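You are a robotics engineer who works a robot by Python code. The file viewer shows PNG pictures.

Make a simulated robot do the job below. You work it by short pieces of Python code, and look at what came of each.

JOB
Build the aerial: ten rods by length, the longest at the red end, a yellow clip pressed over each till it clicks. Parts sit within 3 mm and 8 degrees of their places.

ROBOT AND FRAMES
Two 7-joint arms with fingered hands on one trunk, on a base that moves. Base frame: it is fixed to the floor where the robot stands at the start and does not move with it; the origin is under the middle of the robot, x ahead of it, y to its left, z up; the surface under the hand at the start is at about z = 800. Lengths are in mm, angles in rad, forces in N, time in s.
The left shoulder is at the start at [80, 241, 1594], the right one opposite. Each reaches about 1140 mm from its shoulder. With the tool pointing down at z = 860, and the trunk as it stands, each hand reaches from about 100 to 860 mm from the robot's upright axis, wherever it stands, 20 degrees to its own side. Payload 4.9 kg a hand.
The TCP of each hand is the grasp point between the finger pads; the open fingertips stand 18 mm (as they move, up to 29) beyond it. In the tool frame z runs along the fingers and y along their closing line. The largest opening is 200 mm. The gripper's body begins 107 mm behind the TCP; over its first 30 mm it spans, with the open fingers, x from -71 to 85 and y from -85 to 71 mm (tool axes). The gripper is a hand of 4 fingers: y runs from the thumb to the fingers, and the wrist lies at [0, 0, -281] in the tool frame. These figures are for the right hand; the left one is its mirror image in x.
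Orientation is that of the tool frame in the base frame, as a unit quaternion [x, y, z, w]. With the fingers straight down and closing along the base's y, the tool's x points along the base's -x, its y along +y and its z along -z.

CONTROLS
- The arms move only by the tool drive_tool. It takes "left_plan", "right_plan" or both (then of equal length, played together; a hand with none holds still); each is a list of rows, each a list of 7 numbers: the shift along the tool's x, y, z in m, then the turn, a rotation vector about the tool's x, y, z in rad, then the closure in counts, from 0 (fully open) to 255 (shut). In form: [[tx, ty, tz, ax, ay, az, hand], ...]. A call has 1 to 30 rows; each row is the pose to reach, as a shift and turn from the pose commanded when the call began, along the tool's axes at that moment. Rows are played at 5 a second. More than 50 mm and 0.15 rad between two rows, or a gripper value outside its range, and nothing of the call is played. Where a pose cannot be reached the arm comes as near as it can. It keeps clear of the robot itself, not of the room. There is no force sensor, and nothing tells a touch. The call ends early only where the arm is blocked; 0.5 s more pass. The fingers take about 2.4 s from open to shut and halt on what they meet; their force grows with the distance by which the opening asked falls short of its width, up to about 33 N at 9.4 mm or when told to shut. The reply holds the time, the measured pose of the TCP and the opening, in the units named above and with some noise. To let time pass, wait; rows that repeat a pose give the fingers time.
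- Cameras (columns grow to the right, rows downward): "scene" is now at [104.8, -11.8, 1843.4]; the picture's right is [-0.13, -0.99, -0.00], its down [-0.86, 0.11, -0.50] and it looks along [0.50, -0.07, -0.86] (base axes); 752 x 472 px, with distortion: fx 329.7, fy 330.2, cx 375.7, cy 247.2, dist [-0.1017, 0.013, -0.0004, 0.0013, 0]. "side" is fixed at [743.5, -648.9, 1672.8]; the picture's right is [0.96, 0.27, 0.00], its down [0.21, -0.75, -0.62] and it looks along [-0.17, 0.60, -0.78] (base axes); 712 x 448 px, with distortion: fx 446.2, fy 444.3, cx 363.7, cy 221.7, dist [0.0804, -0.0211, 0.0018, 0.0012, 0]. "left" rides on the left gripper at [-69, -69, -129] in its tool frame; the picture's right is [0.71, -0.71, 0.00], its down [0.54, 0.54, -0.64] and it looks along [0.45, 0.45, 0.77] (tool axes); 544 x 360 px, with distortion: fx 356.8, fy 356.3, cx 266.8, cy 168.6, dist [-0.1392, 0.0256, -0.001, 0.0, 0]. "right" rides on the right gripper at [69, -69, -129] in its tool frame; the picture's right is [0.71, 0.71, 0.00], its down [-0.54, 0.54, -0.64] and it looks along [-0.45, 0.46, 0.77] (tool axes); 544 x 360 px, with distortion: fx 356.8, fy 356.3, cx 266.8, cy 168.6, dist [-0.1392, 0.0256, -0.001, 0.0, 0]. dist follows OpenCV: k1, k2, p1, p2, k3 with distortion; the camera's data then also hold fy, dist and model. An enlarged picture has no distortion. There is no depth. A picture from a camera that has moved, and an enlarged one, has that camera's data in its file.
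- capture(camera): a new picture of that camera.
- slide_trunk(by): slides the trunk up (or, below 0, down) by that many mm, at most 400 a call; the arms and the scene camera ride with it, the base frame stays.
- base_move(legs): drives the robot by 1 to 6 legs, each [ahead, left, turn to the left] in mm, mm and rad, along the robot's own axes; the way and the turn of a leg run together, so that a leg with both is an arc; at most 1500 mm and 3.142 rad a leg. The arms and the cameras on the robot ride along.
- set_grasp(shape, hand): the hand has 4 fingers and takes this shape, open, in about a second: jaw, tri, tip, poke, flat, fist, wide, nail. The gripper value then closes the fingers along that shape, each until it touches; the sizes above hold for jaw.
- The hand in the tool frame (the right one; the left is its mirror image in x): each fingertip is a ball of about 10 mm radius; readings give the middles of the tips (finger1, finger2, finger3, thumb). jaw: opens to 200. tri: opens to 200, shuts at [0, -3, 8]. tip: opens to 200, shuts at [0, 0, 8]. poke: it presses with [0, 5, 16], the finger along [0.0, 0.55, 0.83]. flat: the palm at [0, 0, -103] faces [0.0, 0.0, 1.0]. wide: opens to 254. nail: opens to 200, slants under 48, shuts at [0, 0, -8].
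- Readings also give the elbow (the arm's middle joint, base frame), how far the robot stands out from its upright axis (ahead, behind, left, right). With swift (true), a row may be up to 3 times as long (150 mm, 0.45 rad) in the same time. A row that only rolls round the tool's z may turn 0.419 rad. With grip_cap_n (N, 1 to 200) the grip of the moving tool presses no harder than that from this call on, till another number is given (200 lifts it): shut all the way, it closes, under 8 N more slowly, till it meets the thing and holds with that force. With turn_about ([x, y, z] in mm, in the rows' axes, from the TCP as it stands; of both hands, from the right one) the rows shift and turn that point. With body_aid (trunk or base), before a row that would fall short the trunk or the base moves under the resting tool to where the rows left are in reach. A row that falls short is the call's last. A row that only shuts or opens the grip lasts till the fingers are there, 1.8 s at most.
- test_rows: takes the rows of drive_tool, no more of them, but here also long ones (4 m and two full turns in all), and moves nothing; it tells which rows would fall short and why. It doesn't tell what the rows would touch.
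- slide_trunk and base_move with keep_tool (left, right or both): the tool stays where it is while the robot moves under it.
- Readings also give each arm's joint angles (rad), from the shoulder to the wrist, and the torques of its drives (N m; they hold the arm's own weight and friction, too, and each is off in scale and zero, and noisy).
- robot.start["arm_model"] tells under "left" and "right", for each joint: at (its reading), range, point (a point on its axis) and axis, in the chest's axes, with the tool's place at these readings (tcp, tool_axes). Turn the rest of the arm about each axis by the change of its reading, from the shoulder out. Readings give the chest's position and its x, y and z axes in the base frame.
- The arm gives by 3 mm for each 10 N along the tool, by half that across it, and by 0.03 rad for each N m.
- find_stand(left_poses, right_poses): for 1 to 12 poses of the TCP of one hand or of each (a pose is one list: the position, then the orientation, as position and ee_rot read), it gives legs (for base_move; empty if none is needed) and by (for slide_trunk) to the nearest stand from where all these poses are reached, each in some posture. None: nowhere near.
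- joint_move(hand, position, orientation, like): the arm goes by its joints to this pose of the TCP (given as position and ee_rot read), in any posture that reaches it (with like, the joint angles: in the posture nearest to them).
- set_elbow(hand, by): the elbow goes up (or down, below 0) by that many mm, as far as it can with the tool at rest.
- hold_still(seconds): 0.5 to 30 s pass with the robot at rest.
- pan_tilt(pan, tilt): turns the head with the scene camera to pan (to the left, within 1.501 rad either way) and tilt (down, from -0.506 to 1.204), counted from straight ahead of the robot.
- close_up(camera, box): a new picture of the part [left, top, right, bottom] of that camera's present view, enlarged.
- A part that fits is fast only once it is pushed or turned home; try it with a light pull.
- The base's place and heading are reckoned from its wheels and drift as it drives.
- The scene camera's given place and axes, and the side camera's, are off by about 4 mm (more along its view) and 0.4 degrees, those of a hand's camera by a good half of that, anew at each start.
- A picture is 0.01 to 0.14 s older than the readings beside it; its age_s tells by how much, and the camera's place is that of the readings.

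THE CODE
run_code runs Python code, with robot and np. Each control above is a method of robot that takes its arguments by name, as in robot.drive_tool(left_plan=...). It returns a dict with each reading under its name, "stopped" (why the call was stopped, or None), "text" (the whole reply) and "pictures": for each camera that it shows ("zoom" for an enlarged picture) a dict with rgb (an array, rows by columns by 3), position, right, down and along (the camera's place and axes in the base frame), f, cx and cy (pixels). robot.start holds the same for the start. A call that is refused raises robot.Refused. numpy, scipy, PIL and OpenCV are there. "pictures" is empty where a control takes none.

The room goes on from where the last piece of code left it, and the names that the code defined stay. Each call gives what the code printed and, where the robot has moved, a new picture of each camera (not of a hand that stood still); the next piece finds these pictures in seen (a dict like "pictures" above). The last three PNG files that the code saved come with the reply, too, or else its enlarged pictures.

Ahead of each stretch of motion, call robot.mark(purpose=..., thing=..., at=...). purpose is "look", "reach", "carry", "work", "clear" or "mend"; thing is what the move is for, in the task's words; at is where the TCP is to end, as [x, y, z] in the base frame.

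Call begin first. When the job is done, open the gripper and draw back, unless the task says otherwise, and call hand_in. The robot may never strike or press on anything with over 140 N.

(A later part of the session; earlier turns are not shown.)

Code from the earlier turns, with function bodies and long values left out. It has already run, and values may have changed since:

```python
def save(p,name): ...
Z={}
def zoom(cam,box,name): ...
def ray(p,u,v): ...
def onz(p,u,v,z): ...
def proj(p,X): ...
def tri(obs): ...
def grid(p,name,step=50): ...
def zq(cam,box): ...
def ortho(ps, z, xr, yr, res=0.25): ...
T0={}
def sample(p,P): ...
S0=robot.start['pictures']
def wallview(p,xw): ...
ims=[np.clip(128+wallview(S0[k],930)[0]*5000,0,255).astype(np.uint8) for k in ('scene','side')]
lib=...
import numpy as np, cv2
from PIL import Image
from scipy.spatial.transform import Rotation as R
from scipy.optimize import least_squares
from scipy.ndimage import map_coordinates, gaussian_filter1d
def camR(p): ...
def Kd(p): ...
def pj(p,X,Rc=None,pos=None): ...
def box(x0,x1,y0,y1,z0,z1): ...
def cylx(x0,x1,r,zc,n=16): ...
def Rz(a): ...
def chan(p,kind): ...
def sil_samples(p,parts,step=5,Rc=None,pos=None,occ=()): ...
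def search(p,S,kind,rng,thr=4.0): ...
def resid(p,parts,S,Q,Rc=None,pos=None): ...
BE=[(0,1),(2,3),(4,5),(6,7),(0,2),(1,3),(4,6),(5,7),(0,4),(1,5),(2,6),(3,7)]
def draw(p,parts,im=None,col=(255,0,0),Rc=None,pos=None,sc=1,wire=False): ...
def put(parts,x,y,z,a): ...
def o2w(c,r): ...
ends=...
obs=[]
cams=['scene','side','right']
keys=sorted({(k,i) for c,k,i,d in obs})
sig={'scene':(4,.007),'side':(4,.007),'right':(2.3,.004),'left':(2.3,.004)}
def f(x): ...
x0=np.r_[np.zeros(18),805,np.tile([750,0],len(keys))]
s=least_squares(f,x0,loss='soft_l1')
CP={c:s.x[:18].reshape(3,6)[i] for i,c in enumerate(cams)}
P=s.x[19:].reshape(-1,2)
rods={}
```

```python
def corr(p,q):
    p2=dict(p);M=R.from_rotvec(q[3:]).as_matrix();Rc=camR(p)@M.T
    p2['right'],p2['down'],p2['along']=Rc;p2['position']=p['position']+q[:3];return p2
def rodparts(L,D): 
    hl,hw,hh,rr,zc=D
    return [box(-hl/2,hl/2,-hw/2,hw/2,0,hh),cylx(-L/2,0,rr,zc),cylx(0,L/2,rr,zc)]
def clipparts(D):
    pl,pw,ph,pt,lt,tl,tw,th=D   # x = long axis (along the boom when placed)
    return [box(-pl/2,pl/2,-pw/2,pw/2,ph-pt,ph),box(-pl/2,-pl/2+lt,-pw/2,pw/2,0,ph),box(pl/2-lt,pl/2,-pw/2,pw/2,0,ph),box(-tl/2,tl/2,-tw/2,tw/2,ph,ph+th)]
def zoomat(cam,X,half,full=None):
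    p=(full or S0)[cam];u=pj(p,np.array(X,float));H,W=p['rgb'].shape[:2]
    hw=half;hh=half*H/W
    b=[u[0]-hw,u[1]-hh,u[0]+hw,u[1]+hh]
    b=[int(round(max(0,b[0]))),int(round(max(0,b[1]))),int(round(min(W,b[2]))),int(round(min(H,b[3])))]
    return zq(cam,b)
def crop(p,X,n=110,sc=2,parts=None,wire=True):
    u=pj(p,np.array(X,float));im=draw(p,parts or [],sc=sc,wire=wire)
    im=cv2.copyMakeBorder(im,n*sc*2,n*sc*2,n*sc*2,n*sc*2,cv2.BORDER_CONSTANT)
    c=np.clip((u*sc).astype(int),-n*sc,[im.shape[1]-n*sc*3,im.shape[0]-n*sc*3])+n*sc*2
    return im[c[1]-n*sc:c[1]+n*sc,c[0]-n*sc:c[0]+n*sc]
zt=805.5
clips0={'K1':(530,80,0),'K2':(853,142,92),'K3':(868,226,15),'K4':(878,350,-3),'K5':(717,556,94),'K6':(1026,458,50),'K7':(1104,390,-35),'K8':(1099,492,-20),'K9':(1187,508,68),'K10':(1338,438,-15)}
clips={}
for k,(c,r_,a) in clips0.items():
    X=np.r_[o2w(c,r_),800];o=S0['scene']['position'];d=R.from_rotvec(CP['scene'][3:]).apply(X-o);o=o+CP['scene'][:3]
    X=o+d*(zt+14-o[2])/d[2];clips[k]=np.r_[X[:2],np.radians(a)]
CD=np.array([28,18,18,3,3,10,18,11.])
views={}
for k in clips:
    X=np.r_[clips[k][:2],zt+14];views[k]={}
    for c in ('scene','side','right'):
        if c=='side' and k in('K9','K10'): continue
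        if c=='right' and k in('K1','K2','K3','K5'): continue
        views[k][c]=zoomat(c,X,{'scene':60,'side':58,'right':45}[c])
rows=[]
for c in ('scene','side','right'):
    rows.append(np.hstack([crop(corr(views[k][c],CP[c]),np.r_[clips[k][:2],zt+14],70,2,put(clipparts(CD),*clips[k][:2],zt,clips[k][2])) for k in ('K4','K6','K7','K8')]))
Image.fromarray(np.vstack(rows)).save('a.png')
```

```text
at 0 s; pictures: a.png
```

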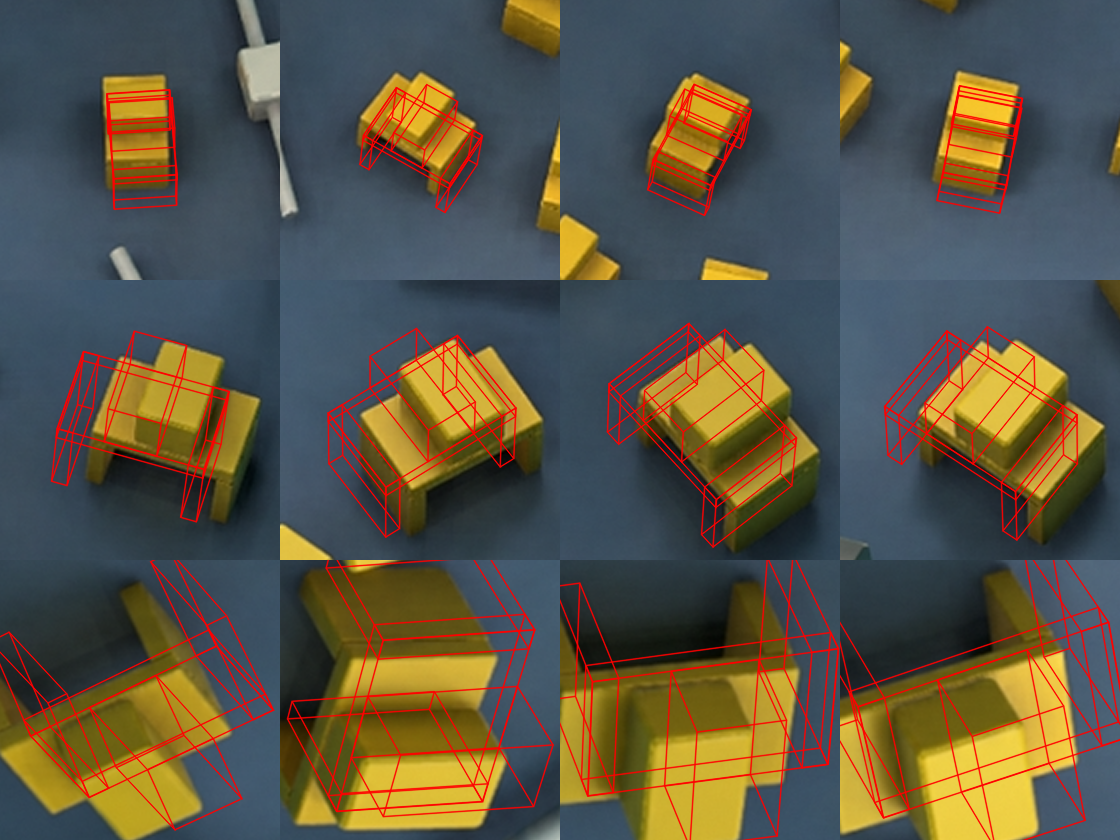

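```python
lib2=r'''
def corr(p,q):
    p2=dict(p);M=R.from_rotvec(q[3:]).as_matrix();Rc=camR(p)@M.T
    p2['right'],p2['down'],p2['along']=Rc;p2['position']=p['position']+q[:3];return p2
def cam_of(p,q):
    """correction q = shift and turn in the camera's own axes"""
    if '_R' not in p: p['_R']=camR(p)
    Rc=p['_R'];return R.from_rotvec(q[3:]).as_matrix().T@Rc, p['position']+Rc.T@q[:3]
def fitall(PR,free,obs,prior,rngs=(12,8,5,3,3),verbose=False,extra=None):
    """obs: dict(p,deps,parts(PR),cam(PR),kind,sig(mm),occ(PR))"""
    idx={};n=0
    for k in free: idx[k]=np.arange(n,n+len(PR[k]));n+=len(PR[k])
    for rg in rngs:
        for o in obs:
            Rc,pos=o['cam'](PR);parts=o['parts'](PR)
            o['pxmm']=o['p']['f']/np.linalg.norm(parts[0].mean(0)-pos)
            S=sil_samples(o['p'],parts,max(3,o['pxmm']*o.get('step',1.5)),Rc,pos,o['occ'](PR) if 'occ' in o else ())
            o['n0']=len(S)
            o['S'],o['Q']=search(o['p'],S,o['kind'],max(2.5,rg*o['pxmm']/3),o.get('thr',4.0))
        for it in range(3):
            H=np.zeros((n,n));g=np.zeros(n)
            for o in obs:
                if len(o['S'])==0: o['r']=np.zeros(0);continue
                def rr():
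                    Rc,pos=o['cam'](PR);return resid(o['p'],o['parts'](PR),o['S'],o['Q'],Rc,pos)/o['pxmm']
                r=rr();o['r']=r;J=[];I=[]
                for k in o['deps']:
                    if k not in idx: continue
                    for i in range(len(PR[k])):
                        e=1e-4;PR[k][i]+=e;J.append((rr()-r)/e);PR[k][i]-=e;I.append(idx[k][i])
                if not I: continue
                J=np.array(J).T;c=max(0.25,rg/10)
                w=1/(1+(r/c)**2)/o.get('sig',1.0)**2
                H[np.ix_(I,I)]+=J.T@(J*w[:,None]);g[I]+=J.T@(w*r)
            if extra:
                r=extra(PR);J=np.zeros((len(r),n))
                for k in idx:
                    for i in range(len(PR[k])):
                        e=1e-5;PR[k][i]+=e;J[:,idx[k][i]]=(extra(PR)-r)/e;PR[k][i]-=e
                H+=J.T@J;g+=J.T@r
            for k in idx:
                if k in prior:
                    m,s=prior[k];w=1/np.asarray(s,float)**2*np.ones(len(idx[k]))
                    H[idx[k],idx[k]]+=w;g[idx[k]]+=w*(PR[k]-m)
            H[np.arange(n),np.arange(n)]+=1e-4
            dx=-np.linalg.solve(H,g)
            for k in idx: PR[k]+=dx[idx[k]]
    C=np.sqrt(np.diag(np.linalg.inv(H)))
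    if verbose:
        for o in obs: print(o.get('name',''),o['n0'],len(o['r']),'med %.2f'%(np.median(np.abs(o['r'])) if len(o['r']) else -1),end='; ')
        print()
    return {k:C[idx[k]] for k in idx}
def showo(o,PR,size=280,wire=True,pts=True,margin=1.25):
    Rc,pos=o['cam'](PR);parts=o['parts'](PR);p=o['p']
    u=pj(p,np.vstack(parts),Rc,pos);c=(u.max(0)+u.min(0))/2;h=(u.max(0)-u.min(0)).max()/2*margin
    s=size/2/h;M=np.array([[s,0,size/2-s*c[0]],[0,s,size/2-s*c[1]]])
    im=cv2.warpAffine(p['rgb'],M,(size,size),flags=cv2.INTER_CUBIC)
    if o['kind']=='dark': im=(255*(im/255.)**0.6).astype(np.uint8)
    p2={'f':p['f']*s,'fy':p.get('fy',p['f'])*s,'cx':p['cx']*s+M[0,2],'cy':p['cy']*s+M[1,2]}
    if 'dist' in p:p2['dist']=p['dist']
    im=draw(p2,parts,im,Rc=Rc,pos=pos,wire=wire)
    if pts and 'Q' in o:
        for q in o['Q']: cv2.circle(im,(int(round(q[0]*s+M[0,2])),int(round(q[1]*s+M[1,2]))),1,(0,255,0),-1)
    cv2.putText(im,o.get('name',''),(3,12),0,0.45,(255,255,255),1)
    return im
def sheet(ims,name,w=4):
    ims=list(ims)
    while len(ims)%w: ims.append(np.zeros_like(ims[0]))
    Image.fromarray(np.vstack([np.hstack(ims[i:i+w]) for i in range(0,len(ims),w)])).save(name)
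'''
open('lib2.py','w').write(lib2);exec(lib2)
PR={'zt':np.array([zt]),'CD':CD.copy(),'RD':np.array([18,16,14,2.5,7.])}
prior={'CD':(CD.copy(),3),'RD':(PR['RD'].copy(),3)}
for c in CP:
    Rc=camR(S0[c]);PR['c_'+c]=np.r_[Rc@CP[c][:3],Rc@CP[c][3:]]
    s_=sig[c];prior['c_'+c]=(np.zeros(6),np.r_[s_[0]/1.7,s_[0]/1.7,s_[0],[s_[1]/1.5]*3])
for k in clips: PR[k]=clips[k]+[5,-1,0]
for k in rods: PR[k]=rods[k].copy()
def clip_obs(k,p,ck):
    return dict(name=k+' '+ck,p=p,deps=[k,'zt','CD',ck],kind='yellow',thr=5,sig=1.0,cam=lambda P:cam_of(p,P[ck]),parts=lambda P:put(clipparts(P['CD']),P[k][0],P[k][1],P['zt'][0],P[k][2]))
def rod_obs(k,p,ck):
    return dict(name=k+' '+ck,p=p,deps=[k,'zt','RD',ck],kind='white',thr=5,sig=1.0,cam=lambda P:cam_of(p,P[ck]),parts=lambda P:put(rodparts(P[k][3],P['RD']),P[k][0],P[k][1],P['zt'][0],P[k][2]))
O0=[]
for k in clips:
    for c,p in views[k].items(): O0.append(clip_obs(k,p,'c_'+c))
for k in rods:
    for c in ('scene','side','right'):
        if c=='scene' and k in 'AB' or c=='side' and k=='J' or c=='right' and k in 'ABC':continue
        O0.append(rod_obs(k,zoomat(c,np.r_[rods[k][:2],812],{'scene':60,'side':58,'right':75}[c]),'c_'+c))
import time;t=time.time()
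fitall(PR,list(clips),O0[:24],prior,(15,10,6))
sd=fitall(PR,[k for k in PR],O0,prior,(6,4,3,2),True);print(time.time()-t)
for k in PR: print(k,PR[k],sd[k])
sheet([showo(o,PR,230) for o in O0[:24]],'a.png',6)
sheet([showo(o,PR,330,margin=1.05) for o in O0[24:40]],'b.png',4)
```

```text
K1 c_scene 81 81 med 0.11; K1 c_side 113 113 med 0.04; K2 c_scene 80 80 med 0.07; K2 c_side 88 88 med 0.06; K3 c_scene 77 77 med 0.11; K3 c_side 98 98 med 0.06; K4 c_scene 92 92 med 0.08; K4 c_side 100 93 med 0.06; K4 c_right 116 116 med 0.06; K5 c_scene 88 88 med 0.07; K5 c_side 107 107 med 0.09; K6 c_scene 78 78 med 0.08; K6 c_side 91 91 med 0.06; K6 c_right 90 87 med 0.04; K7 c_scene 78 78 med 0.11; K7 c_side 92 92 med 0.08; K7 c_right 105 105 med 0.04; K8 c_scene 96 96 med 0.07; K8 c_side 90 90 med 0.07; K8 c_right 111 111 med 0.06; K9 c_scene 89 89 med 0.05; K9 c_right 104 104 med 0.08; K10 c_scene 78 78 med 0.07; K10 c_right 108 108 med 0.05; A c_side 140 134 med 0.04; B c_side 113 108 med 0.06; C c_scene 126 105 med 0.10; C c_side 140 139 med 0.08; D c_scene 130 130 med 0.06; D c_side 142 142 med 0.08; D c_right 148 129 med 0.07; E c_scene 92 91 med 0.06; E c_side 116 116 med 0.08; E c_right 124 86 med 0.06; F c_scene 116 116 med 0.06; F c_side 138 138 med 0.06; F c_right 135 134 med 0.10; G c_scene 108 108 med 0.12; G c_side 135 135 med 0.09; G c_right 130 130 med 0.07; H c_scene 122 122 med 0.05; H c_side 141 141 med 0.11; H c_right 137 136 med 0.06; I c_scene 121 121 med 0.05; I c_side 140 138 med 0.08; I c_right 137 132 med 0.09; J c_scene 94 94 med 0.05; J c_right 128 127 med 0.10; 
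4.066114187240601
zt [801.12] [2.55]
CD [27.56 17.85 16.9   3.    3.08 11.52 17.32  9.93] [0.13 0.12 0.19 0.2  0.1  0.21 0.22 0.21]
RD [17.35 13.39 12.65  2.28  6.57] [0.16 0.14 0.21 0.03 0.14]
c_scene [ 1.89 -2.95 -2.12  0.    0.   -0.01] [1.95 1.83 3.06 0.   0.   0.  ]
c_side [-0.48 -1.03 -3.65  0.    0.   -0.  ] [1.64 1.56 2.15 0.   0.   0.  ]
c_right [ 0.87 -0.65  3.11  0.01 -0.    0.  ] [1.18 1.18 1.83 0.   0.   0.  ]
c_left [0. 0. 0. 0. 0. 0.] [1.35 1.35 2.3  0.   0.   0.  ]
K1 [852.6  125.5   -0.07] [2.27 2.81 0.01]
K2 [813.97 -65.51   1.73] [2.   2.18 0.01]
K3 [766.24 -75.64   0.32] [1.88 2.11 0.01]
K4 [691.78 -81.47  -0.09] [1.73 2.04 0.01]
K5 [566.94  13.34   1.72] [1.69 2.25 0.01]
K6 [ 627.39 -170.23    0.81] [1.57 1.77 0.01]
K7 [ 667.62 -217.27   -0.66] [1.59 1.68 0.01]
K8 [ 607.68 -214.01   -0.39] [1.51 1.65 0.01]
K9 [ 597.   -267.52    1.16] [1.47 1.53 0.01]
K10 [ 640.79 -356.91   -0.27] [1.48 1.42 0.01]
A [859.56 248.92   1.63 176.9 ] [2.42 3.29 0.   1.24]
B [812.46 268.7    1.66  90.03] [2.34 3.32 0.   1.1 ]
C [857.5  -25.04   1.62 160.28] [2.14 2.35 0.   0.83]
D [ 704.93 -121.93    0.1   194.93] [1.73 1.94 0.   0.85]
E [621.54 -82.04   0.31  68.9 ] [1.64 2.   0.   0.57]
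F [ 802.91 -185.63   -0.17  115.36] [1.89 1.86 0.   0.61]
G [ 851.55 -236.74    0.17  102.14] [1.99 1.79 0.   0.59]
H [ 817.15 -324.06    0.03  144.09] [1.86 1.6  0.   0.74]
I [ 704.97 -278.32    0.03  129.19] [1.62 1.59 0.   0.66]
J [ 657.42 -320.92   -0.02   79.17] [1.52 1.48 0.   0.59]
at 0 s; pictures: a.png, b.png
```

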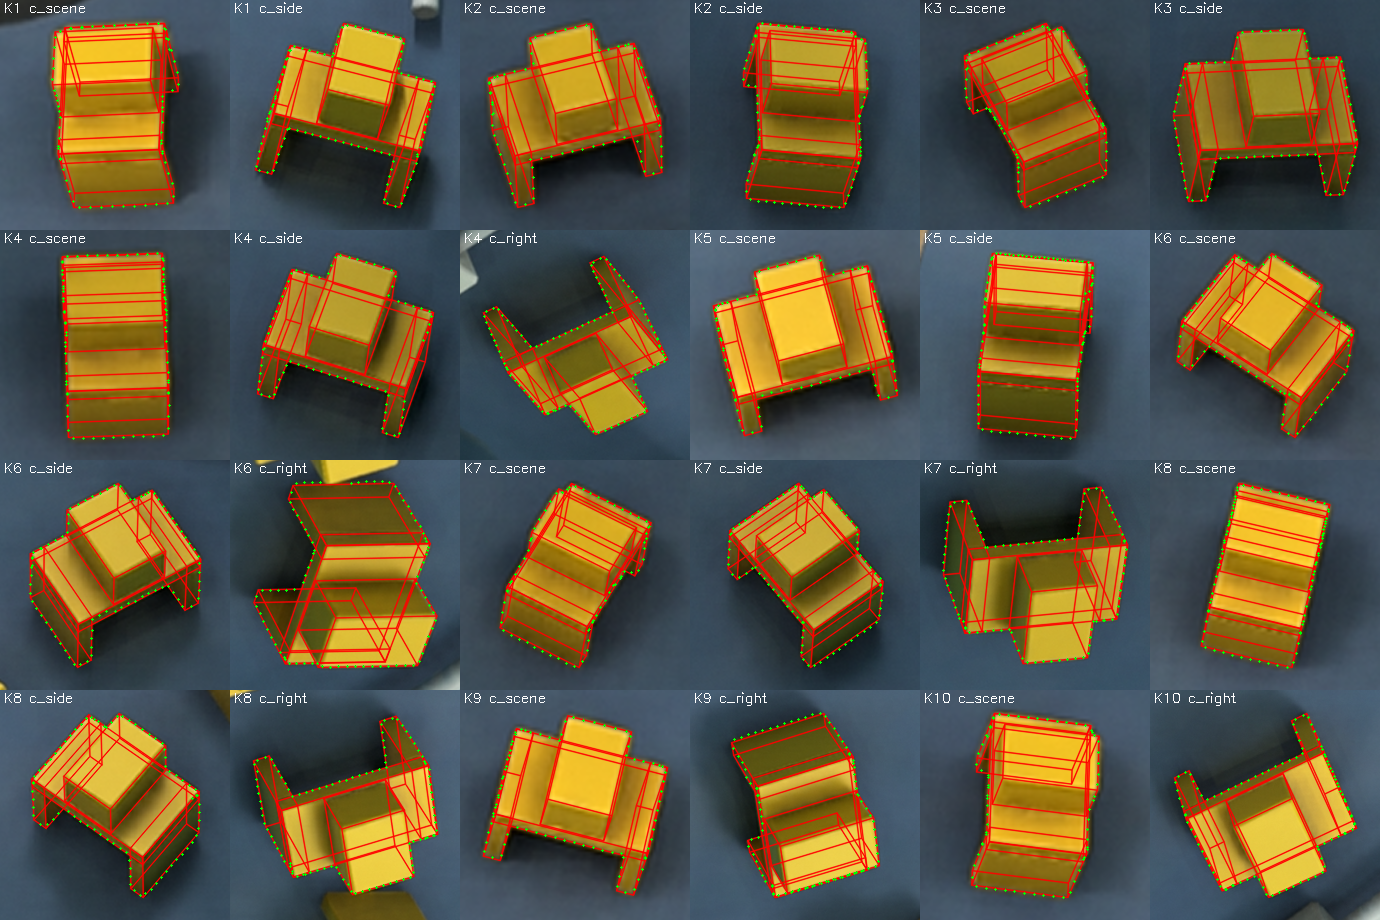

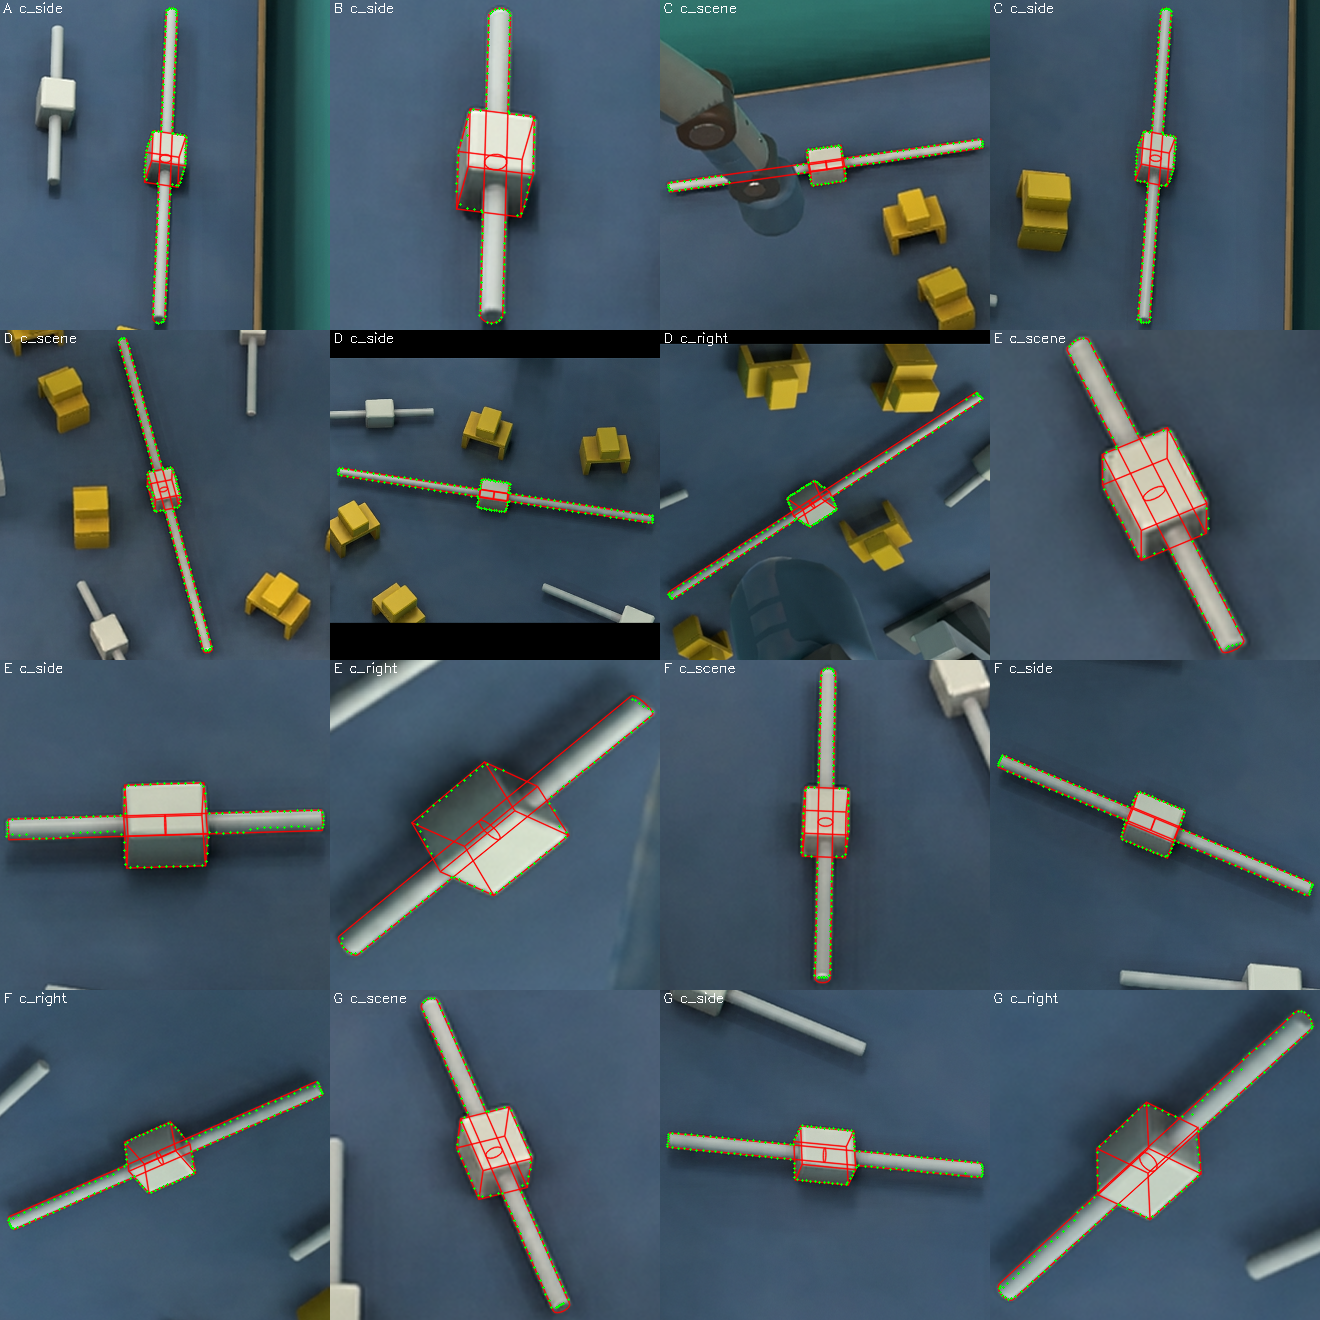

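```python
def cp(p,ck):
    Rc,pos=cam_of(p,PR[ck]);p2={k:v for k,v in p.items() if k!='_R'};p2['right'],p2['down'],p2['along']=Rc;p2['position']=pos;return p2
print(tri([(cp(Z['c3'],'c_scene'),468,150),(cp(Z['s3'],'c_side'),235,245)]))
print(tri([(cp(Z['c3'],'c_scene'),556,208),(cp(Z['s3'],'c_side'),193,343)]))
print(tri([(cp(Z['c3'],'c_scene'),545,126),(cp(Z['s3'],'c_side'),250,320)]))
print(tri([(cp(Z['c3'],'c_scene'),553,178),(cp(Z['s3'],'c_side'),195,313)]))
def bright(p,name,sc=2,box=None):
    im=p['rgb'] if box is None else p['rgb'][box[1]:box[3],box[0]:box[2]]
    im=(255*np.clip(im/140.,0,1)**0.7).astype(np.uint8)
    Image.fromarray(cv2.resize(im,None,fx=sc,fy=sc,interpolation=cv2.INTER_CUBIC)).save(name)
bright(Z['l3'],'a.png',2)
bright(Z['s3'],'b.png',4,[150,90,330,360])
Z['r2']=zq('right',[410,220,480,280]);bright(Z['r2'],'c.png',2)
```

```text
(array([697.49, -13.91, 869.69]), [0.6, 0.6])
(array([690.67, -36.99, 844.11]), [0.6, 0.6])
(array([707.49, -36.26, 861.81]), [0.6, 0.6])
(array([690.28, -37.06, 860.83]), [0.1, 0.1])
at 0 s; pictures: a.png, b.png, c.png
```

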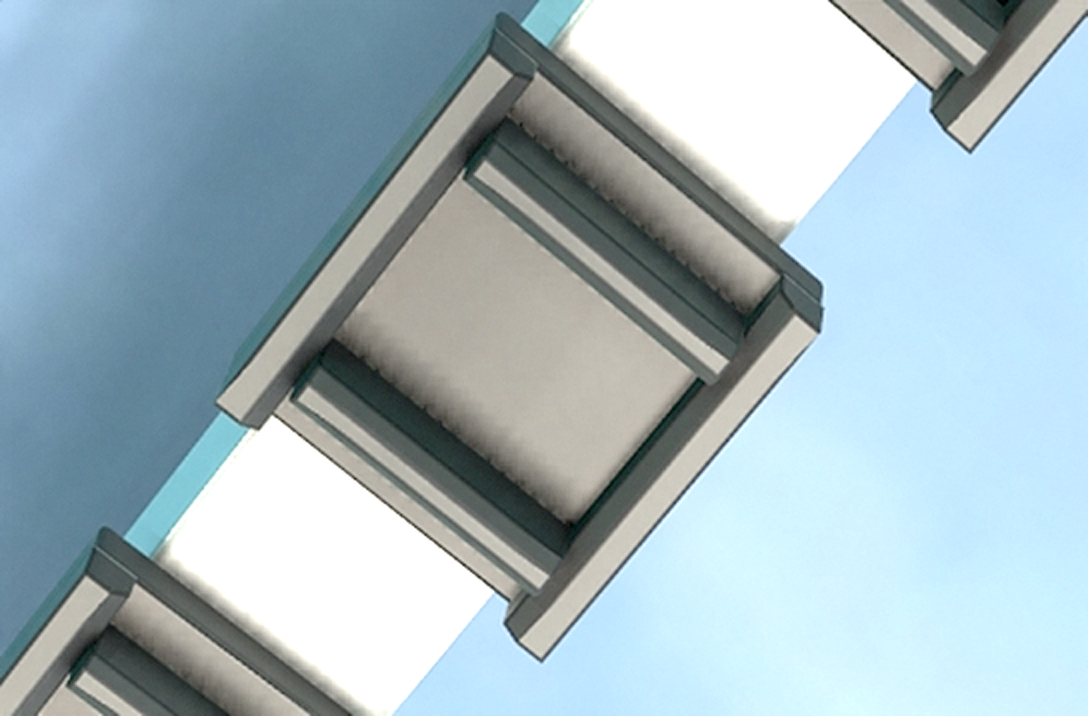

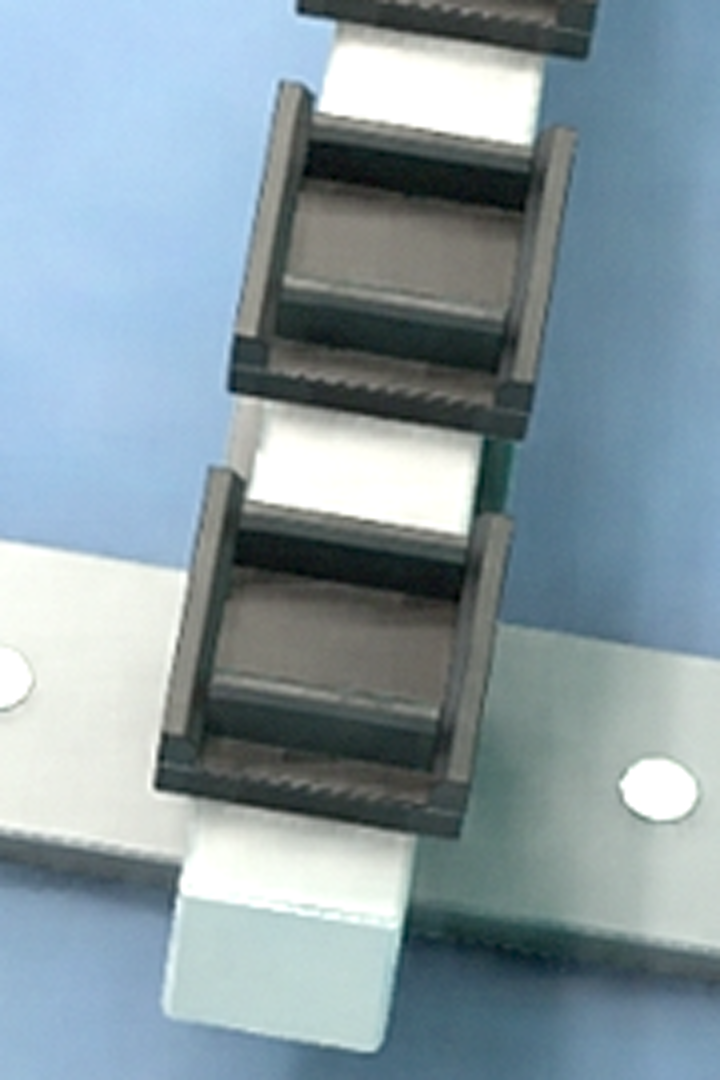

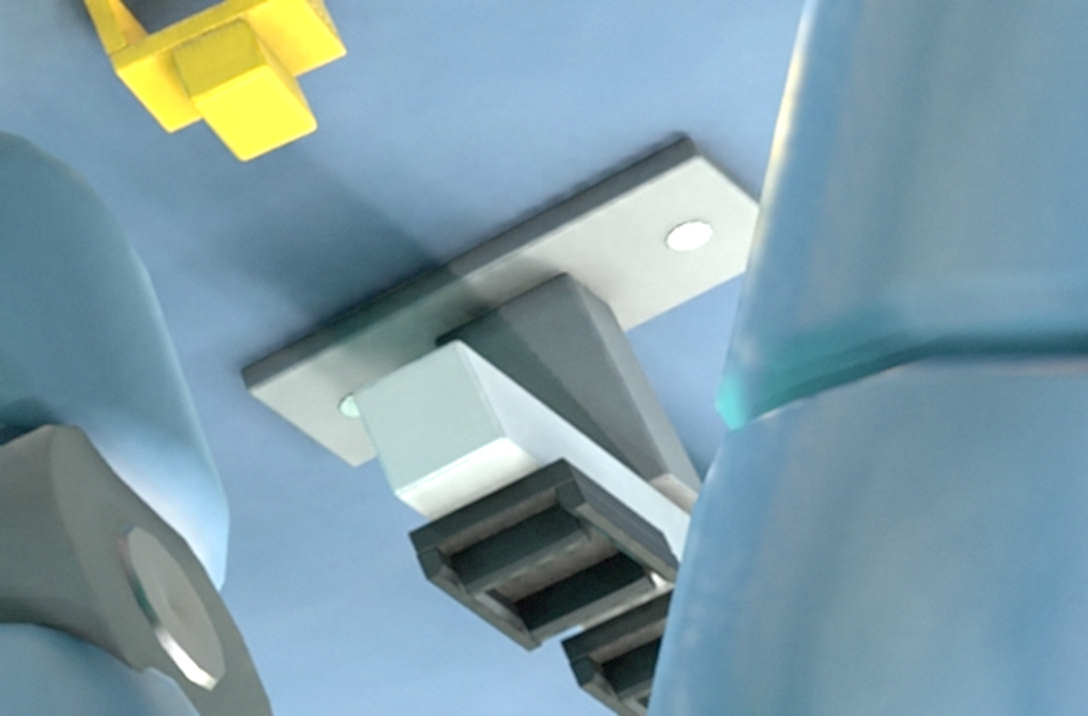

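```python
def sadparts(D,walls=None):
    sl,sw,bt,rh,rw=D
    P=[box(-sl/2,sl/2,-sw/2,sw/2,-bt,0)]
    for s in(-1,1):
        cs=[(sw/2,0),(sw/2,rh),(sw/2-rw,rh),(sw/2-3,rh-1.5),(sw/2-3,0)]
        P.append(np.array([[x,s*y,z] for x in(-sl/2,sl/2) for y,z in cs]))
    if walls is not None:
        ci,co,h,c,yl=walls
        for s in(-1,1):
            cs=[(ci,0),(ci,h-2*c),(ci+c,h),(co-c,h),(co,h-2*c),(co,0)]
            P.append(np.array([[s*x,y,z] for y in(-yl,yl) for x,z in cs]))
    return P
def sadpos(P,i):
    x,y,z,a,pit=P['boom'];t=(5.5-i)*pit
    return np.array([x+t*np.cos(a),y+t*np.sin(a),z]),a
def sad_obs(i,p,ck):
    def parts(P):
        c,a=sadpos(P,i);return put(sadparts(P['SD']),*c,a)
    return dict(name='S%d '%i+ck,p=p,deps=['boom','SD',ck],kind='dark',thr=3,sig=1.0,cam=lambda P:cam_of(p,P[ck]),parts=parts)
a=np.radians(93.0)
PR['boom']=np.array([698+189*np.cos(a),-13.5+189*np.sin(a),864.5,a,42.]);PR['SD']=np.array([28,25,3,4,2.]);prior['SD']=(PR['SD'].copy(),2)
OS=[]
for c,ids in (('scene',(1,7,8,9,10)),('side',range(1,11)),('left',(1,2,3,4,5,6)),('right',(10,))):
    for i in ids:
        OS.append(sad_obs(i,zoomat(c,sadpos(PR,i)[0],{'scene':60,'side':58,'right':45,'left':60}[c]),'c_'+c))
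fitall(PR,['boom'],OS[:15],prior,(12,8,5))
fitall(PR,['c_left'],OS[15:21],prior,(20,12,8,5))
sd=fitall(PR,[k for k in PR],O0+OS,prior,(4,3,2))
for k in ['zt','boom','SD','c_left','c_side','c_scene','c_right']: print(k,PR[k],sd[k])
print(np.degrees(PR['boom'][3]))
sheet([showo(o,PR,230) for o in OS],'a.png',6)
```

```text
zt [802.33] [1.65]
boom [683.72 172.84 867.33   1.63  41.81] [1.22 1.55 1.56 0.   0.11]
SD [27.89 25.15  3.6   3.57  3.42] [0.16 0.1  0.25 0.26 0.19]
c_left [-1.12 -0.5  -2.16  0.   -0.   -0.  ] [1.19 1.08 1.42 0.   0.   0.  ]
c_side [-1.45 -1.07 -2.4   0.    0.   -0.  ] [1.43 1.23 1.98 0.   0.   0.  ]
c_scene [ 3.21 -2.96 -1.76 -0.    0.   -0.01] [1.55 1.5  2.39 0.   0.   0.  ]
c_right [ 1.77 -1.15  2.31  0.01 -0.   -0.  ] [1.06 1.11 1.36 0.   0.   0.  ]
93.53083147601005
at 0 s; pictures: a.png
```

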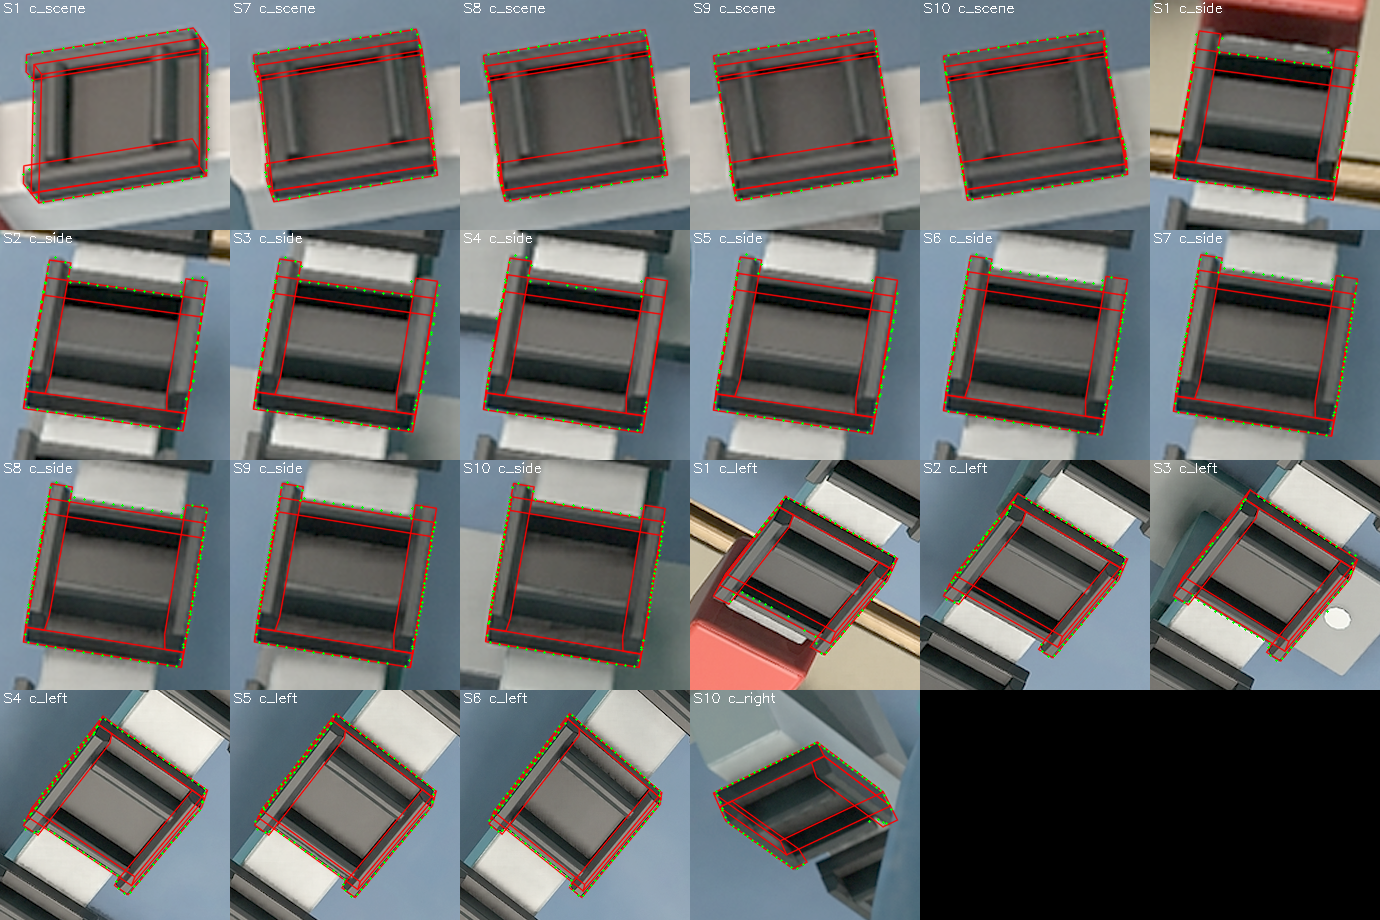

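```python
pl=cp(Z['l3'],'c_left');ps=cp(Z['s3'],'c_side')
print([pj(pl,sadpos(PR,i)[0]) for i in (5,6)])
def g(x):
    sl,sw,bt,rh,rw,ci,co,h,t1,t2,yl=x[:11];r=[]
    M=Rz(x[14])
    pts=[((-sl,-sw,rh),(492,49)),((sl,-sw,rh),(218,403)),((-sl,-sw+rw,rh),(517,68)),((sl,-sw+rw,rh),(243,422)),((-sl,-sw,-bt),(503,13)),
    ((-sl,sw,rh),(820,331)),((sl,sw,rh),(542,659)),((-sl,sw-rw,rh),(795,312)),((sl,sw-rw,rh),(519,642)),((-sl,sw,-bt),(822,287)),
    ((-t2,-yl,h),(481,163)),((-t1,-yl,h),(471,175)),((-t2,yl,h),(727,358)),((-t1,yl,h),(714,372)),((-co,-yl,0),(510,118)),((-co,yl,0),(748,315)),
    ((t1,-yl,h),(313,388)),((t2,-yl,h),(300,398)),((t1,yl,h),(552,574)),((t2,yl,h),(540,590)),((ci,-yl,0),(333,341)),((ci,yl,0),(572,523))]
    for X,u in pts: r+=list(pj(pl,M@np.array(X)+x[11:14])*2+.5-u)
    pts=[((-sl,sw,-bt),(156,791)),((-sl,-sw,-bt),(459,837)),((-sl,sw,rh),(162,733)),((-sl,-sw,rh),(468,783)),((sl,sw,rh),(210,466)),((sl,-sw,rh),(513,518)),((ci,yl,0),(232,566)),((ci,-yl,0),(458,600)),((-co,yl,0),(204,735)),((-co,-yl,0),(432,770)),((t2,yl,h),(243,503)),((t2,-yl,h),(469,538))]
    for X,u in pts: r+=list((pj(ps,M@np.array(X)+x[15:18])-[150,90])*4+1.5-u)
    r+=[(x[13]-867)*3,(x[17]-867)*3]
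    return np.array(r)
s=least_squares(g,np.r_[14,12.6,3,4,2,7.5,10.5,6,8.5,9.5,9,sadpos(PR,6)[0],1.63,sadpos(PR,10)[0]],loss='soft_l1')
print(dict(zip('sl,sw,bt,rh,rw,ci,co,h,t1,t2,yl'.split(','),s.x.round(2))),s.x[11:],np.abs(s.fun).max(),np.std(s.fun))
```

```text
[array([ 67.77, 412.48]), array([261.27, 172.23])]
{'sl': np.float64(13.87), 'sw': np.float64(12.3), 'bt': np.float64(4.22), 'rh': np.float64(2.99), 'rw': np.float64(1.74), 'ci': np.float64(6.89), 'co': np.float64(10.8), 'h': np.float64(5.08), 't1': np.float64(8.18), 't2': np.float64(9.38), 'yl': np.float64(9.06)} [684.84 152.34 867.     1.63 695.26 -14.23 867.  ] 5.88047397176274 2.1198774500843
at 0 s; pictures: none, as the robot has not moved
```

```python
WALLS=(7.4,10.6,5.0,1.0,9.1)
def sad_obs(i,p,ck):
    def parts(P):
        c,a=sadpos(P,i);return put(sadparts(P['SD'],WALLS),*c,a)
    return dict(name='S%d '%i+ck,p=p,deps=['boom','SD',ck],kind='dark',thr=3,sig=1.0,cam=lambda P:cam_of(p,P[ck]),parts=parts)
OS=[sad_obs(int(o['name'].split()[0][1:]),o['p'],o['name'].split()[1]) for o in OS]
PR['SD']=np.array([27.9,24.8,4,3,1.75]);prior['SD']=(PR['SD'].copy(),[.3,.3,.1,.1,.1])
sd=fitall(PR,[k for k in PR],O0+OS,prior,(4,3,2))
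for k in ['zt','boom','SD','c_left','c_side','c_scene','c_right']: print(k,PR[k],sd[k])
sc_,si_=cp(S0['scene'],'c_scene'),cp(S0['side'],'c_side')
zt=PR['zt'][0]
def fromo(c,r,cam):
    X=np.r_[o2w(c,r),800];u=pj(S0[cam],X);return onz(cp(S0[cam],'c_'+cam),u[0],u[1],zt)
e1,e2=fromo(40,24,'side'),fromo(600,0,'side');print('back',e1,e2,(e1[0]-e2[0])/(e1[1]-e2[1]))
e1,e2=fromo(400,624,'scene'),fromo(1410,579,'scene');print('front',e1,e2,(e1[0]-e2[0])/(e1[1]-e2[1]))
print('right table corner',onz(sc_,490,334,zt),'left',onz(si_,316,116,zt))
def wallview(p,xw,sl):
    ys=np.arange(600,-600,-2.);zs=np.arange(1330,880,-2.)
    ZZ,YY=np.meshgrid(zs,ys,indexing='ij')
    P=np.stack([xw+sl*YY,YY,ZZ],-1)
    im=sample(p,P).astype(np.float32)
    m=((im[...,1]>im[...,0]*1.6)&(im[...,1]>im[...,2]*0.98)&(im[...,1]>25)).astype(np.uint8)
    m=cv2.erode(m,np.ones((7,7))).astype(np.float32)
    g=np.log(im[...,1]+im[...,2]+1)
    a=cv2.GaussianBlur(g*m,(0,0),3)/(cv2.GaussianBlur(m,(0,0),3)+1e-6)
    b=cv2.GaussianBlur(g*m,(0,0),10)/(cv2.GaussianBlur(m,(0,0),10)+1e-6)
    return (a-b)*m,m
for sl in(-.035,-.045,-.055):
  for xw in range(920,950,3):
    a,m1=wallview(sc_,xw,sl);b,m2=wallview(si_,xw,sl);m=cv2.erode((m1*m2).astype(np.uint8),np.ones((25,25)),borderValue=0)>0
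    print(xw,round(np.corrcoef(np.clip(a[m],-.02,.02),np.clip(b[m],-.02,.02))[0,1],2),end=' | ')
  print(sl)
AM=robot.start['arm_model']['left']
def fk(q,A=AM):
    Rm=np.eye(3);t=np.zeros(3);pts=[]
    for i in range(7):
        ax=np.array(A['axis'][i]);p0=np.array(A['point'][i]);pts.append(Rm@p0+t)
        Ri=R.from_rotvec(ax/np.linalg.norm(ax)*(q[i]-A['at'][i])).as_matrix()
        t=t+Rm@(p0-Ri@p0);Rm=Rm@Ri
    return Rm@np.array(A['tcp'])+t,Rm@np.array(A['tool_axes']).T,pts
RD0=np.diag([-1.,1,-1])
def ik(X,Rt,stand,q0):
    bx,by,h,dz=stand;M=Rz(h);c=np.array([bx,by,0])+M@np.array([7,0,1594+dz])
    Xc=M.T@(X-c);Rc=M.T@Rt;lo,hi=np.array(AM['range']).T
    def f(q):
        p,Rm,_=fk(q);return np.r_[p-Xc,R.from_matrix(Rm@Rc.T).as_rotvec()*300,0.3*(q[2]-0),0.3*q[4]]
    s=least_squares(f,np.clip(q0,lo+.02,hi-.02),bounds=(lo+.01,hi-.01));return s.x,np.linalg.norm(s.fun[:6])
tg={'A':(860,249,825,-132),'C':(857,-25,825,-132),'G':(852,-237,825,-35),'H':(817,-324,825,-43),'K10':(641,-357,830,-60),'K5':(567,13,830,-36),'K5up':(567,13,960,-36),'S1':(672,361,960,-41),'S7':(688,110,960,-41),'S10':(695,-15,960,-41)}
for stand in [(130,-40,-0.6,0),(150,-70,-0.45,0)]:
    print(stand)
    for k,v in tg.items():
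        q,e=ik(np.array(v[:3],float),Rz(np.radians(v[3]))@RD0,stand,np.array([0.2,.4,0,1.4,0,-1.7,0.]));print(k,q,round(e,1))
```

```text
zt [803.1] [1.59]
boom [683.65 172.03 868.63   1.63  41.74] [1.22 1.48 1.49 0.   0.1 ]
SD [28.04 25.08  4.13  3.02  1.76] [0.13 0.09 0.08 0.09 0.1 ]
c_left [-0.64 -0.65 -2.32  0.   -0.   -0.  ] [1.17 1.08 1.42 0.   0.   0.  ]
c_side [-1.46 -1.46 -1.2   0.    0.   -0.  ] [1.43 1.24 1.9  0.   0.   0.  ]
c_scene [ 3.7  -3.54 -0.18 -0.    0.   -0.01] [1.54 1.47 2.26 0.   0.   0.  ]
c_right [ 2.06 -0.78  2.68  0.01 -0.   -0.  ] [1.05 1.09 1.36 0.   0.   0.  ]
back [885.04 430.49 803.1 ] [899.63  93.13 803.1 ] -0.04324505520643225
front [524.59 200.67 803.1 ] [ 556.31 -404.87  803.1 ] -0.05238378986203272
right table corner [ 342.3  -424.04  803.1 ] left [302.6  391.37 803.1 ]
920 0.12 | 923 0.26 | 926 0.38 | 929 0.47 | 932 0.52 | 935 0.51 | 938 0.45 | 941 0.36 | 944 0.28 | 947 0.22 | -0.035
920 0.25 | 923 0.38 | 926 0.5 | 929 0.59 | 932 0.59 | 935 0.51 | 938 0.42 | 941 0.32 | 944 0.22 | 947 0.13 | -0.045
920 0.32 | 923 0.51 | 926 0.64 | 929 0.67 | 932 0.61 | 935 0.49 | 938 0.37 | 941 0.26 | 944 0.17 | 947 0.08 | -0.055
(130, -40, -0.6, 0)
A [ 0.85  0.2  -0.    1.32 -0.   -1.53 -0.99] 0.0
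C [ 0.34  0.2  -0.    1.33 -0.   -1.53 -0.47] 0.0
G [ 0.    0.43 -0.    1.   -0.   -1.43  1.56] 0.0
H [-0.14  0.51 -0.    0.87 -0.   -1.38  1.56] 0.0
K10 [-0.39  0.25  0.    1.27  0.   -1.52  1.52] 0.0
K5 [ 0.19 -0.45  0.    1.97 -0.   -1.52  1.35] 0.0
K5up [ 0.19 -0.45  0.    2.28 -0.   -1.84  1.35] 0.0
S1 [ 1.23 -0.06  0.    1.96 -0.   -1.9   0.22] 0.0
S7 [ 0.59 -0.21  0.    2.1  -0.   -1.9   0.87] 0.0
S10 [ 0.26 -0.14  0.    2.04 -0.   -1.9   1.2 ] 0.0
(150, -70, -0.45, 0)
A [ 0.7   0.22 -0.    1.3  -0.   -1.52 -0.98] 0.0
C [ 0.2   0.21 -0.    1.31 -0.   -1.52 -0.48] 0.0
G [-0.14  0.44 -0.    0.98 -0.   -1.42  1.55] 0.0
H [-0.28  0.52 -0.    0.85 -0.   -1.37  1.55] 0.0
K10 [-0.54  0.26  0.    1.26  0.   -1.52  1.51] 0.0
K5 [ 0.05 -0.44  0.    1.96 -0.   -1.52  1.34] 0.0
K5up [ 0.05 -0.44  0.    2.27 -0.   -1.84  1.34] 0.0
S1 [ 1.08 -0.05  0.    1.95 -0.   -1.9   0.23] 0.0
S7 [ 0.44 -0.19  0.    2.09 -0.   -1.9   0.86] 0.0
S10 [ 0.11 -0.13  0.    2.03 -0.   -1.9   1.19] 0.0
at 0 s; pictures: none, as the robot has not moved
```

```python
import copy,pickle
PR0=copy.deepcopy(PR)
robot.mark(purpose='reach',thing='longest rod',at=[705,-122,870])
r=robot.base_move(legs=[[160,-20,-0.5]]);print(r['text'])
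r=robot.pan_tilt(pan=0.62,tilt=1.1);print(r['stopped'],r['head pan, tilt']);last=r
```

```text
time_s: 2.0
left_position: [785.3, -279.0, 1054.1]
left_ee_rot: [0.249, 0.969, 0.001, 0.0]
left_finger_gap: 199.9
left_shape: jaw
left_fingertips: [[-109.6, -0.7, 8.1], [-0.1, 109.7, 8.5], [110.6, -0.1, 8.3], [-0.2, -110.2, 7.3]]
left_joint angles: [-0.248, 0.386, 0.045, 1.632, -0.019, -2.016, 1.768]
left_joint torques: [-0.97, 27.73, -1.52, 11.31, 0.31, 0.1, -0.03]
left_elbow: [484.3, -22.1, 1195.7]
right_position: [463.7, -790.7, 1062.6]
right_ee_rot: [0.249, 0.968, 0.001, 0.0]
right_finger_gap: 199.8
right_shape: jaw
right_fingertips: [[109.3, 0.7, 8.2], [-0.4, 109.2, 8.3], [-109.8, 0.6, 8.2], [-0.2, -109.6, 7.4]]
right_joint angles: [1.0, 0.513, -0.799, 1.63, 0.394, -1.974, -1.679]
right_joint torques: [-0.4, 25.19, 6.24, 11.62, 0.36, 0.15, -0.14]
right_elbow: [146.1, -547.8, 1216.3]
trunk travel left (down, up): [-611.0, 229.0]
robot x, y, heading: [143.4, -56.4, -0.505]
stands out: [787.0, 300.0, 335.0, 611.0]
chest position: [149.9, -60.4, 1592.8]
chest axes: [[0.8763, -0.4818, -0.0026], [0.4818, 0.8763, 0.0007], [0.0019, -0.0019, 1.0]]
head pan, tilt: [-0.133, 1.038]
None [0.621, 1.1]
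at 3 s; pictures: scene, right, left, side
```

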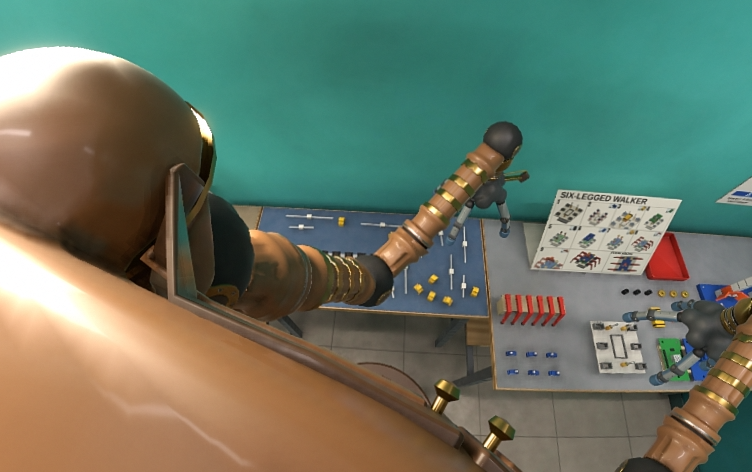

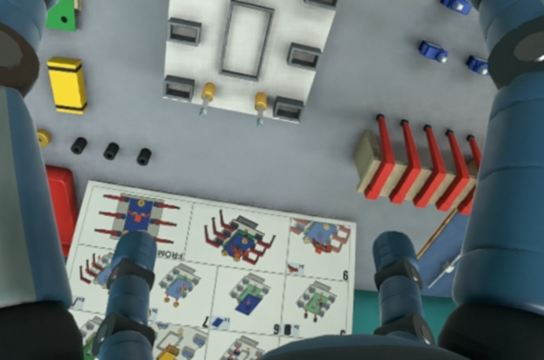

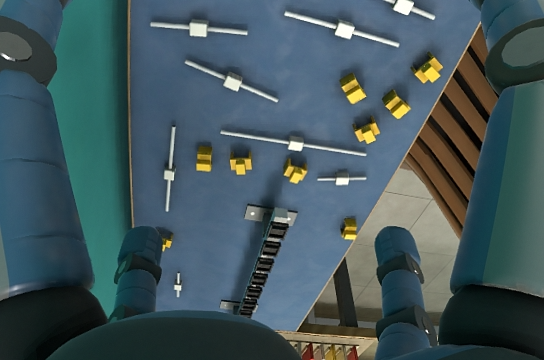

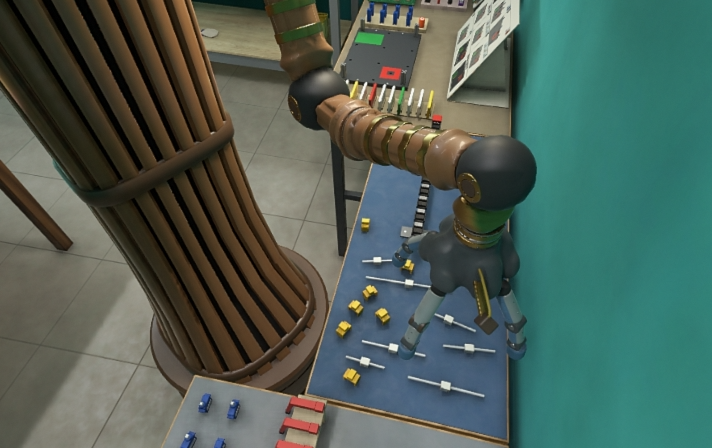

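```python
cs=[robot.capture(camera='left') for i in range(6)]
print(cs[0].keys());print(cs[0]['text'])
for c in cs:
    p=c['pictures']['left'];print(p['position'],np.round(p['along'],4).tolist(),c.get('left_position'),c.get('left_ee_rot'))
z=robot.close_up(camera='left',box=[200,100,400,230]);print(z.keys(),z['pictures']['zoom']['position'])
print(last['left_position'],last['left_ee_rot'],seen['left']['position'],np.round(seen['left']['along'],4).tolist())
```

```text
dict_keys(['stopped', 'text', 'taken', 'pictures'])
taken
[ 813.5 -376.3 1182.1] [-0.1818, 0.6189, -0.7642] None None
[ 813.5 -376.3 1182.1] [-0.1818, 0.6189, -0.7642] None None
[ 813.5 -376.3 1182.1] [-0.1818, 0.6189, -0.7642] None None
[ 813.5 -376.3 1182.1] [-0.1818, 0.6189, -0.7642] None None
[ 813.5 -376.3 1182.1] [-0.1818, 0.6189, -0.7642] None None
[ 813.5 -376.3 1182.1] [-0.1818, 0.6189, -0.7642] None None
dict_keys(['stopped', 'text', '2.67 times; it has an f, cx and cy of its own', 'pictures']) [ 813.5 -376.3 1182.1]
[786.8, -279.8, 1051.6] [0.249, 0.969, 0.001, 0.0] [ 813.5 -376.3 1182.1] [-0.1818, 0.6189, -0.7642]
at 3 s; pictures: 138_zoom.png
```

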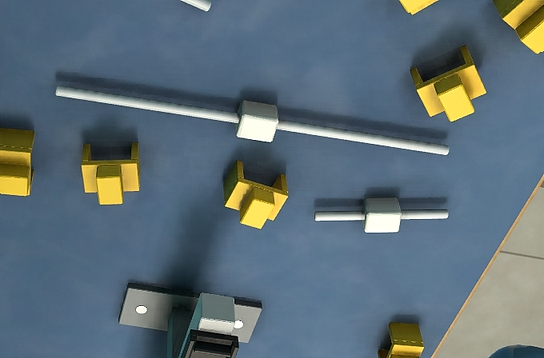

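```python
def oldcam(p,ck):
    def f(P):
        Rc,pos=cam_of(p,P[ck]);M=Rz(P['T0'][2]);return Rc@M.T,M@pos+np.r_[P['T0'][:2],0]
    return f
PR['T0']=np.zeros(3);prior['T0']=(np.zeros(3),[5,5,.01])
for o in O0+OS:
    ck=o['name'].split()[1];o['cam']=oldcam(o['p'],ck);o['deps']=o['deps']+['T0']
S1=dict(seen)
def objpos(k):
    if k[0]=='S': return sadpos(PR,int(k[1:]))[0]
    return np.r_[PR[k][:2],PR['zt'][0]+(13 if k[0]=='K' else 6.5)]
def mkobs(k,p,ck):
    if k[0]=='S': return sad_obs(int(k[1:]),p,ck)
    return clip_obs(k,p,ck) if k[0]=='K' else rod_obs(k,p,ck)
O1=[]
for k in ['C','D','E','F','G','I','K2','K3','K4','K5','K6','K7','K8','K9','S10']:
    O1.append(mkobs(k,zoomat('left',objpos(k),50 if k[0] in 'KSE' else 85,S1),'c_left'))
for k in ['A','B','K1','K7','K8','K9','K10','J','H','I']:
    O1.append(mkobs(k,zoomat('scene',objpos(k),60,S1),'c_scene'))
for k in ['K9','K10','J']:
    o=mkobs(k,zoomat('side',objpos(k),58,S1),'c_side');o['cam']=oldcam(o['p'],'c_side');o['deps']+=['T0'];O1.append(o)
sheet([showo(o,PR,230,margin=1.6) for o in O1],'a.png',6)
```

```text
at 3 s; pictures: a.png
```

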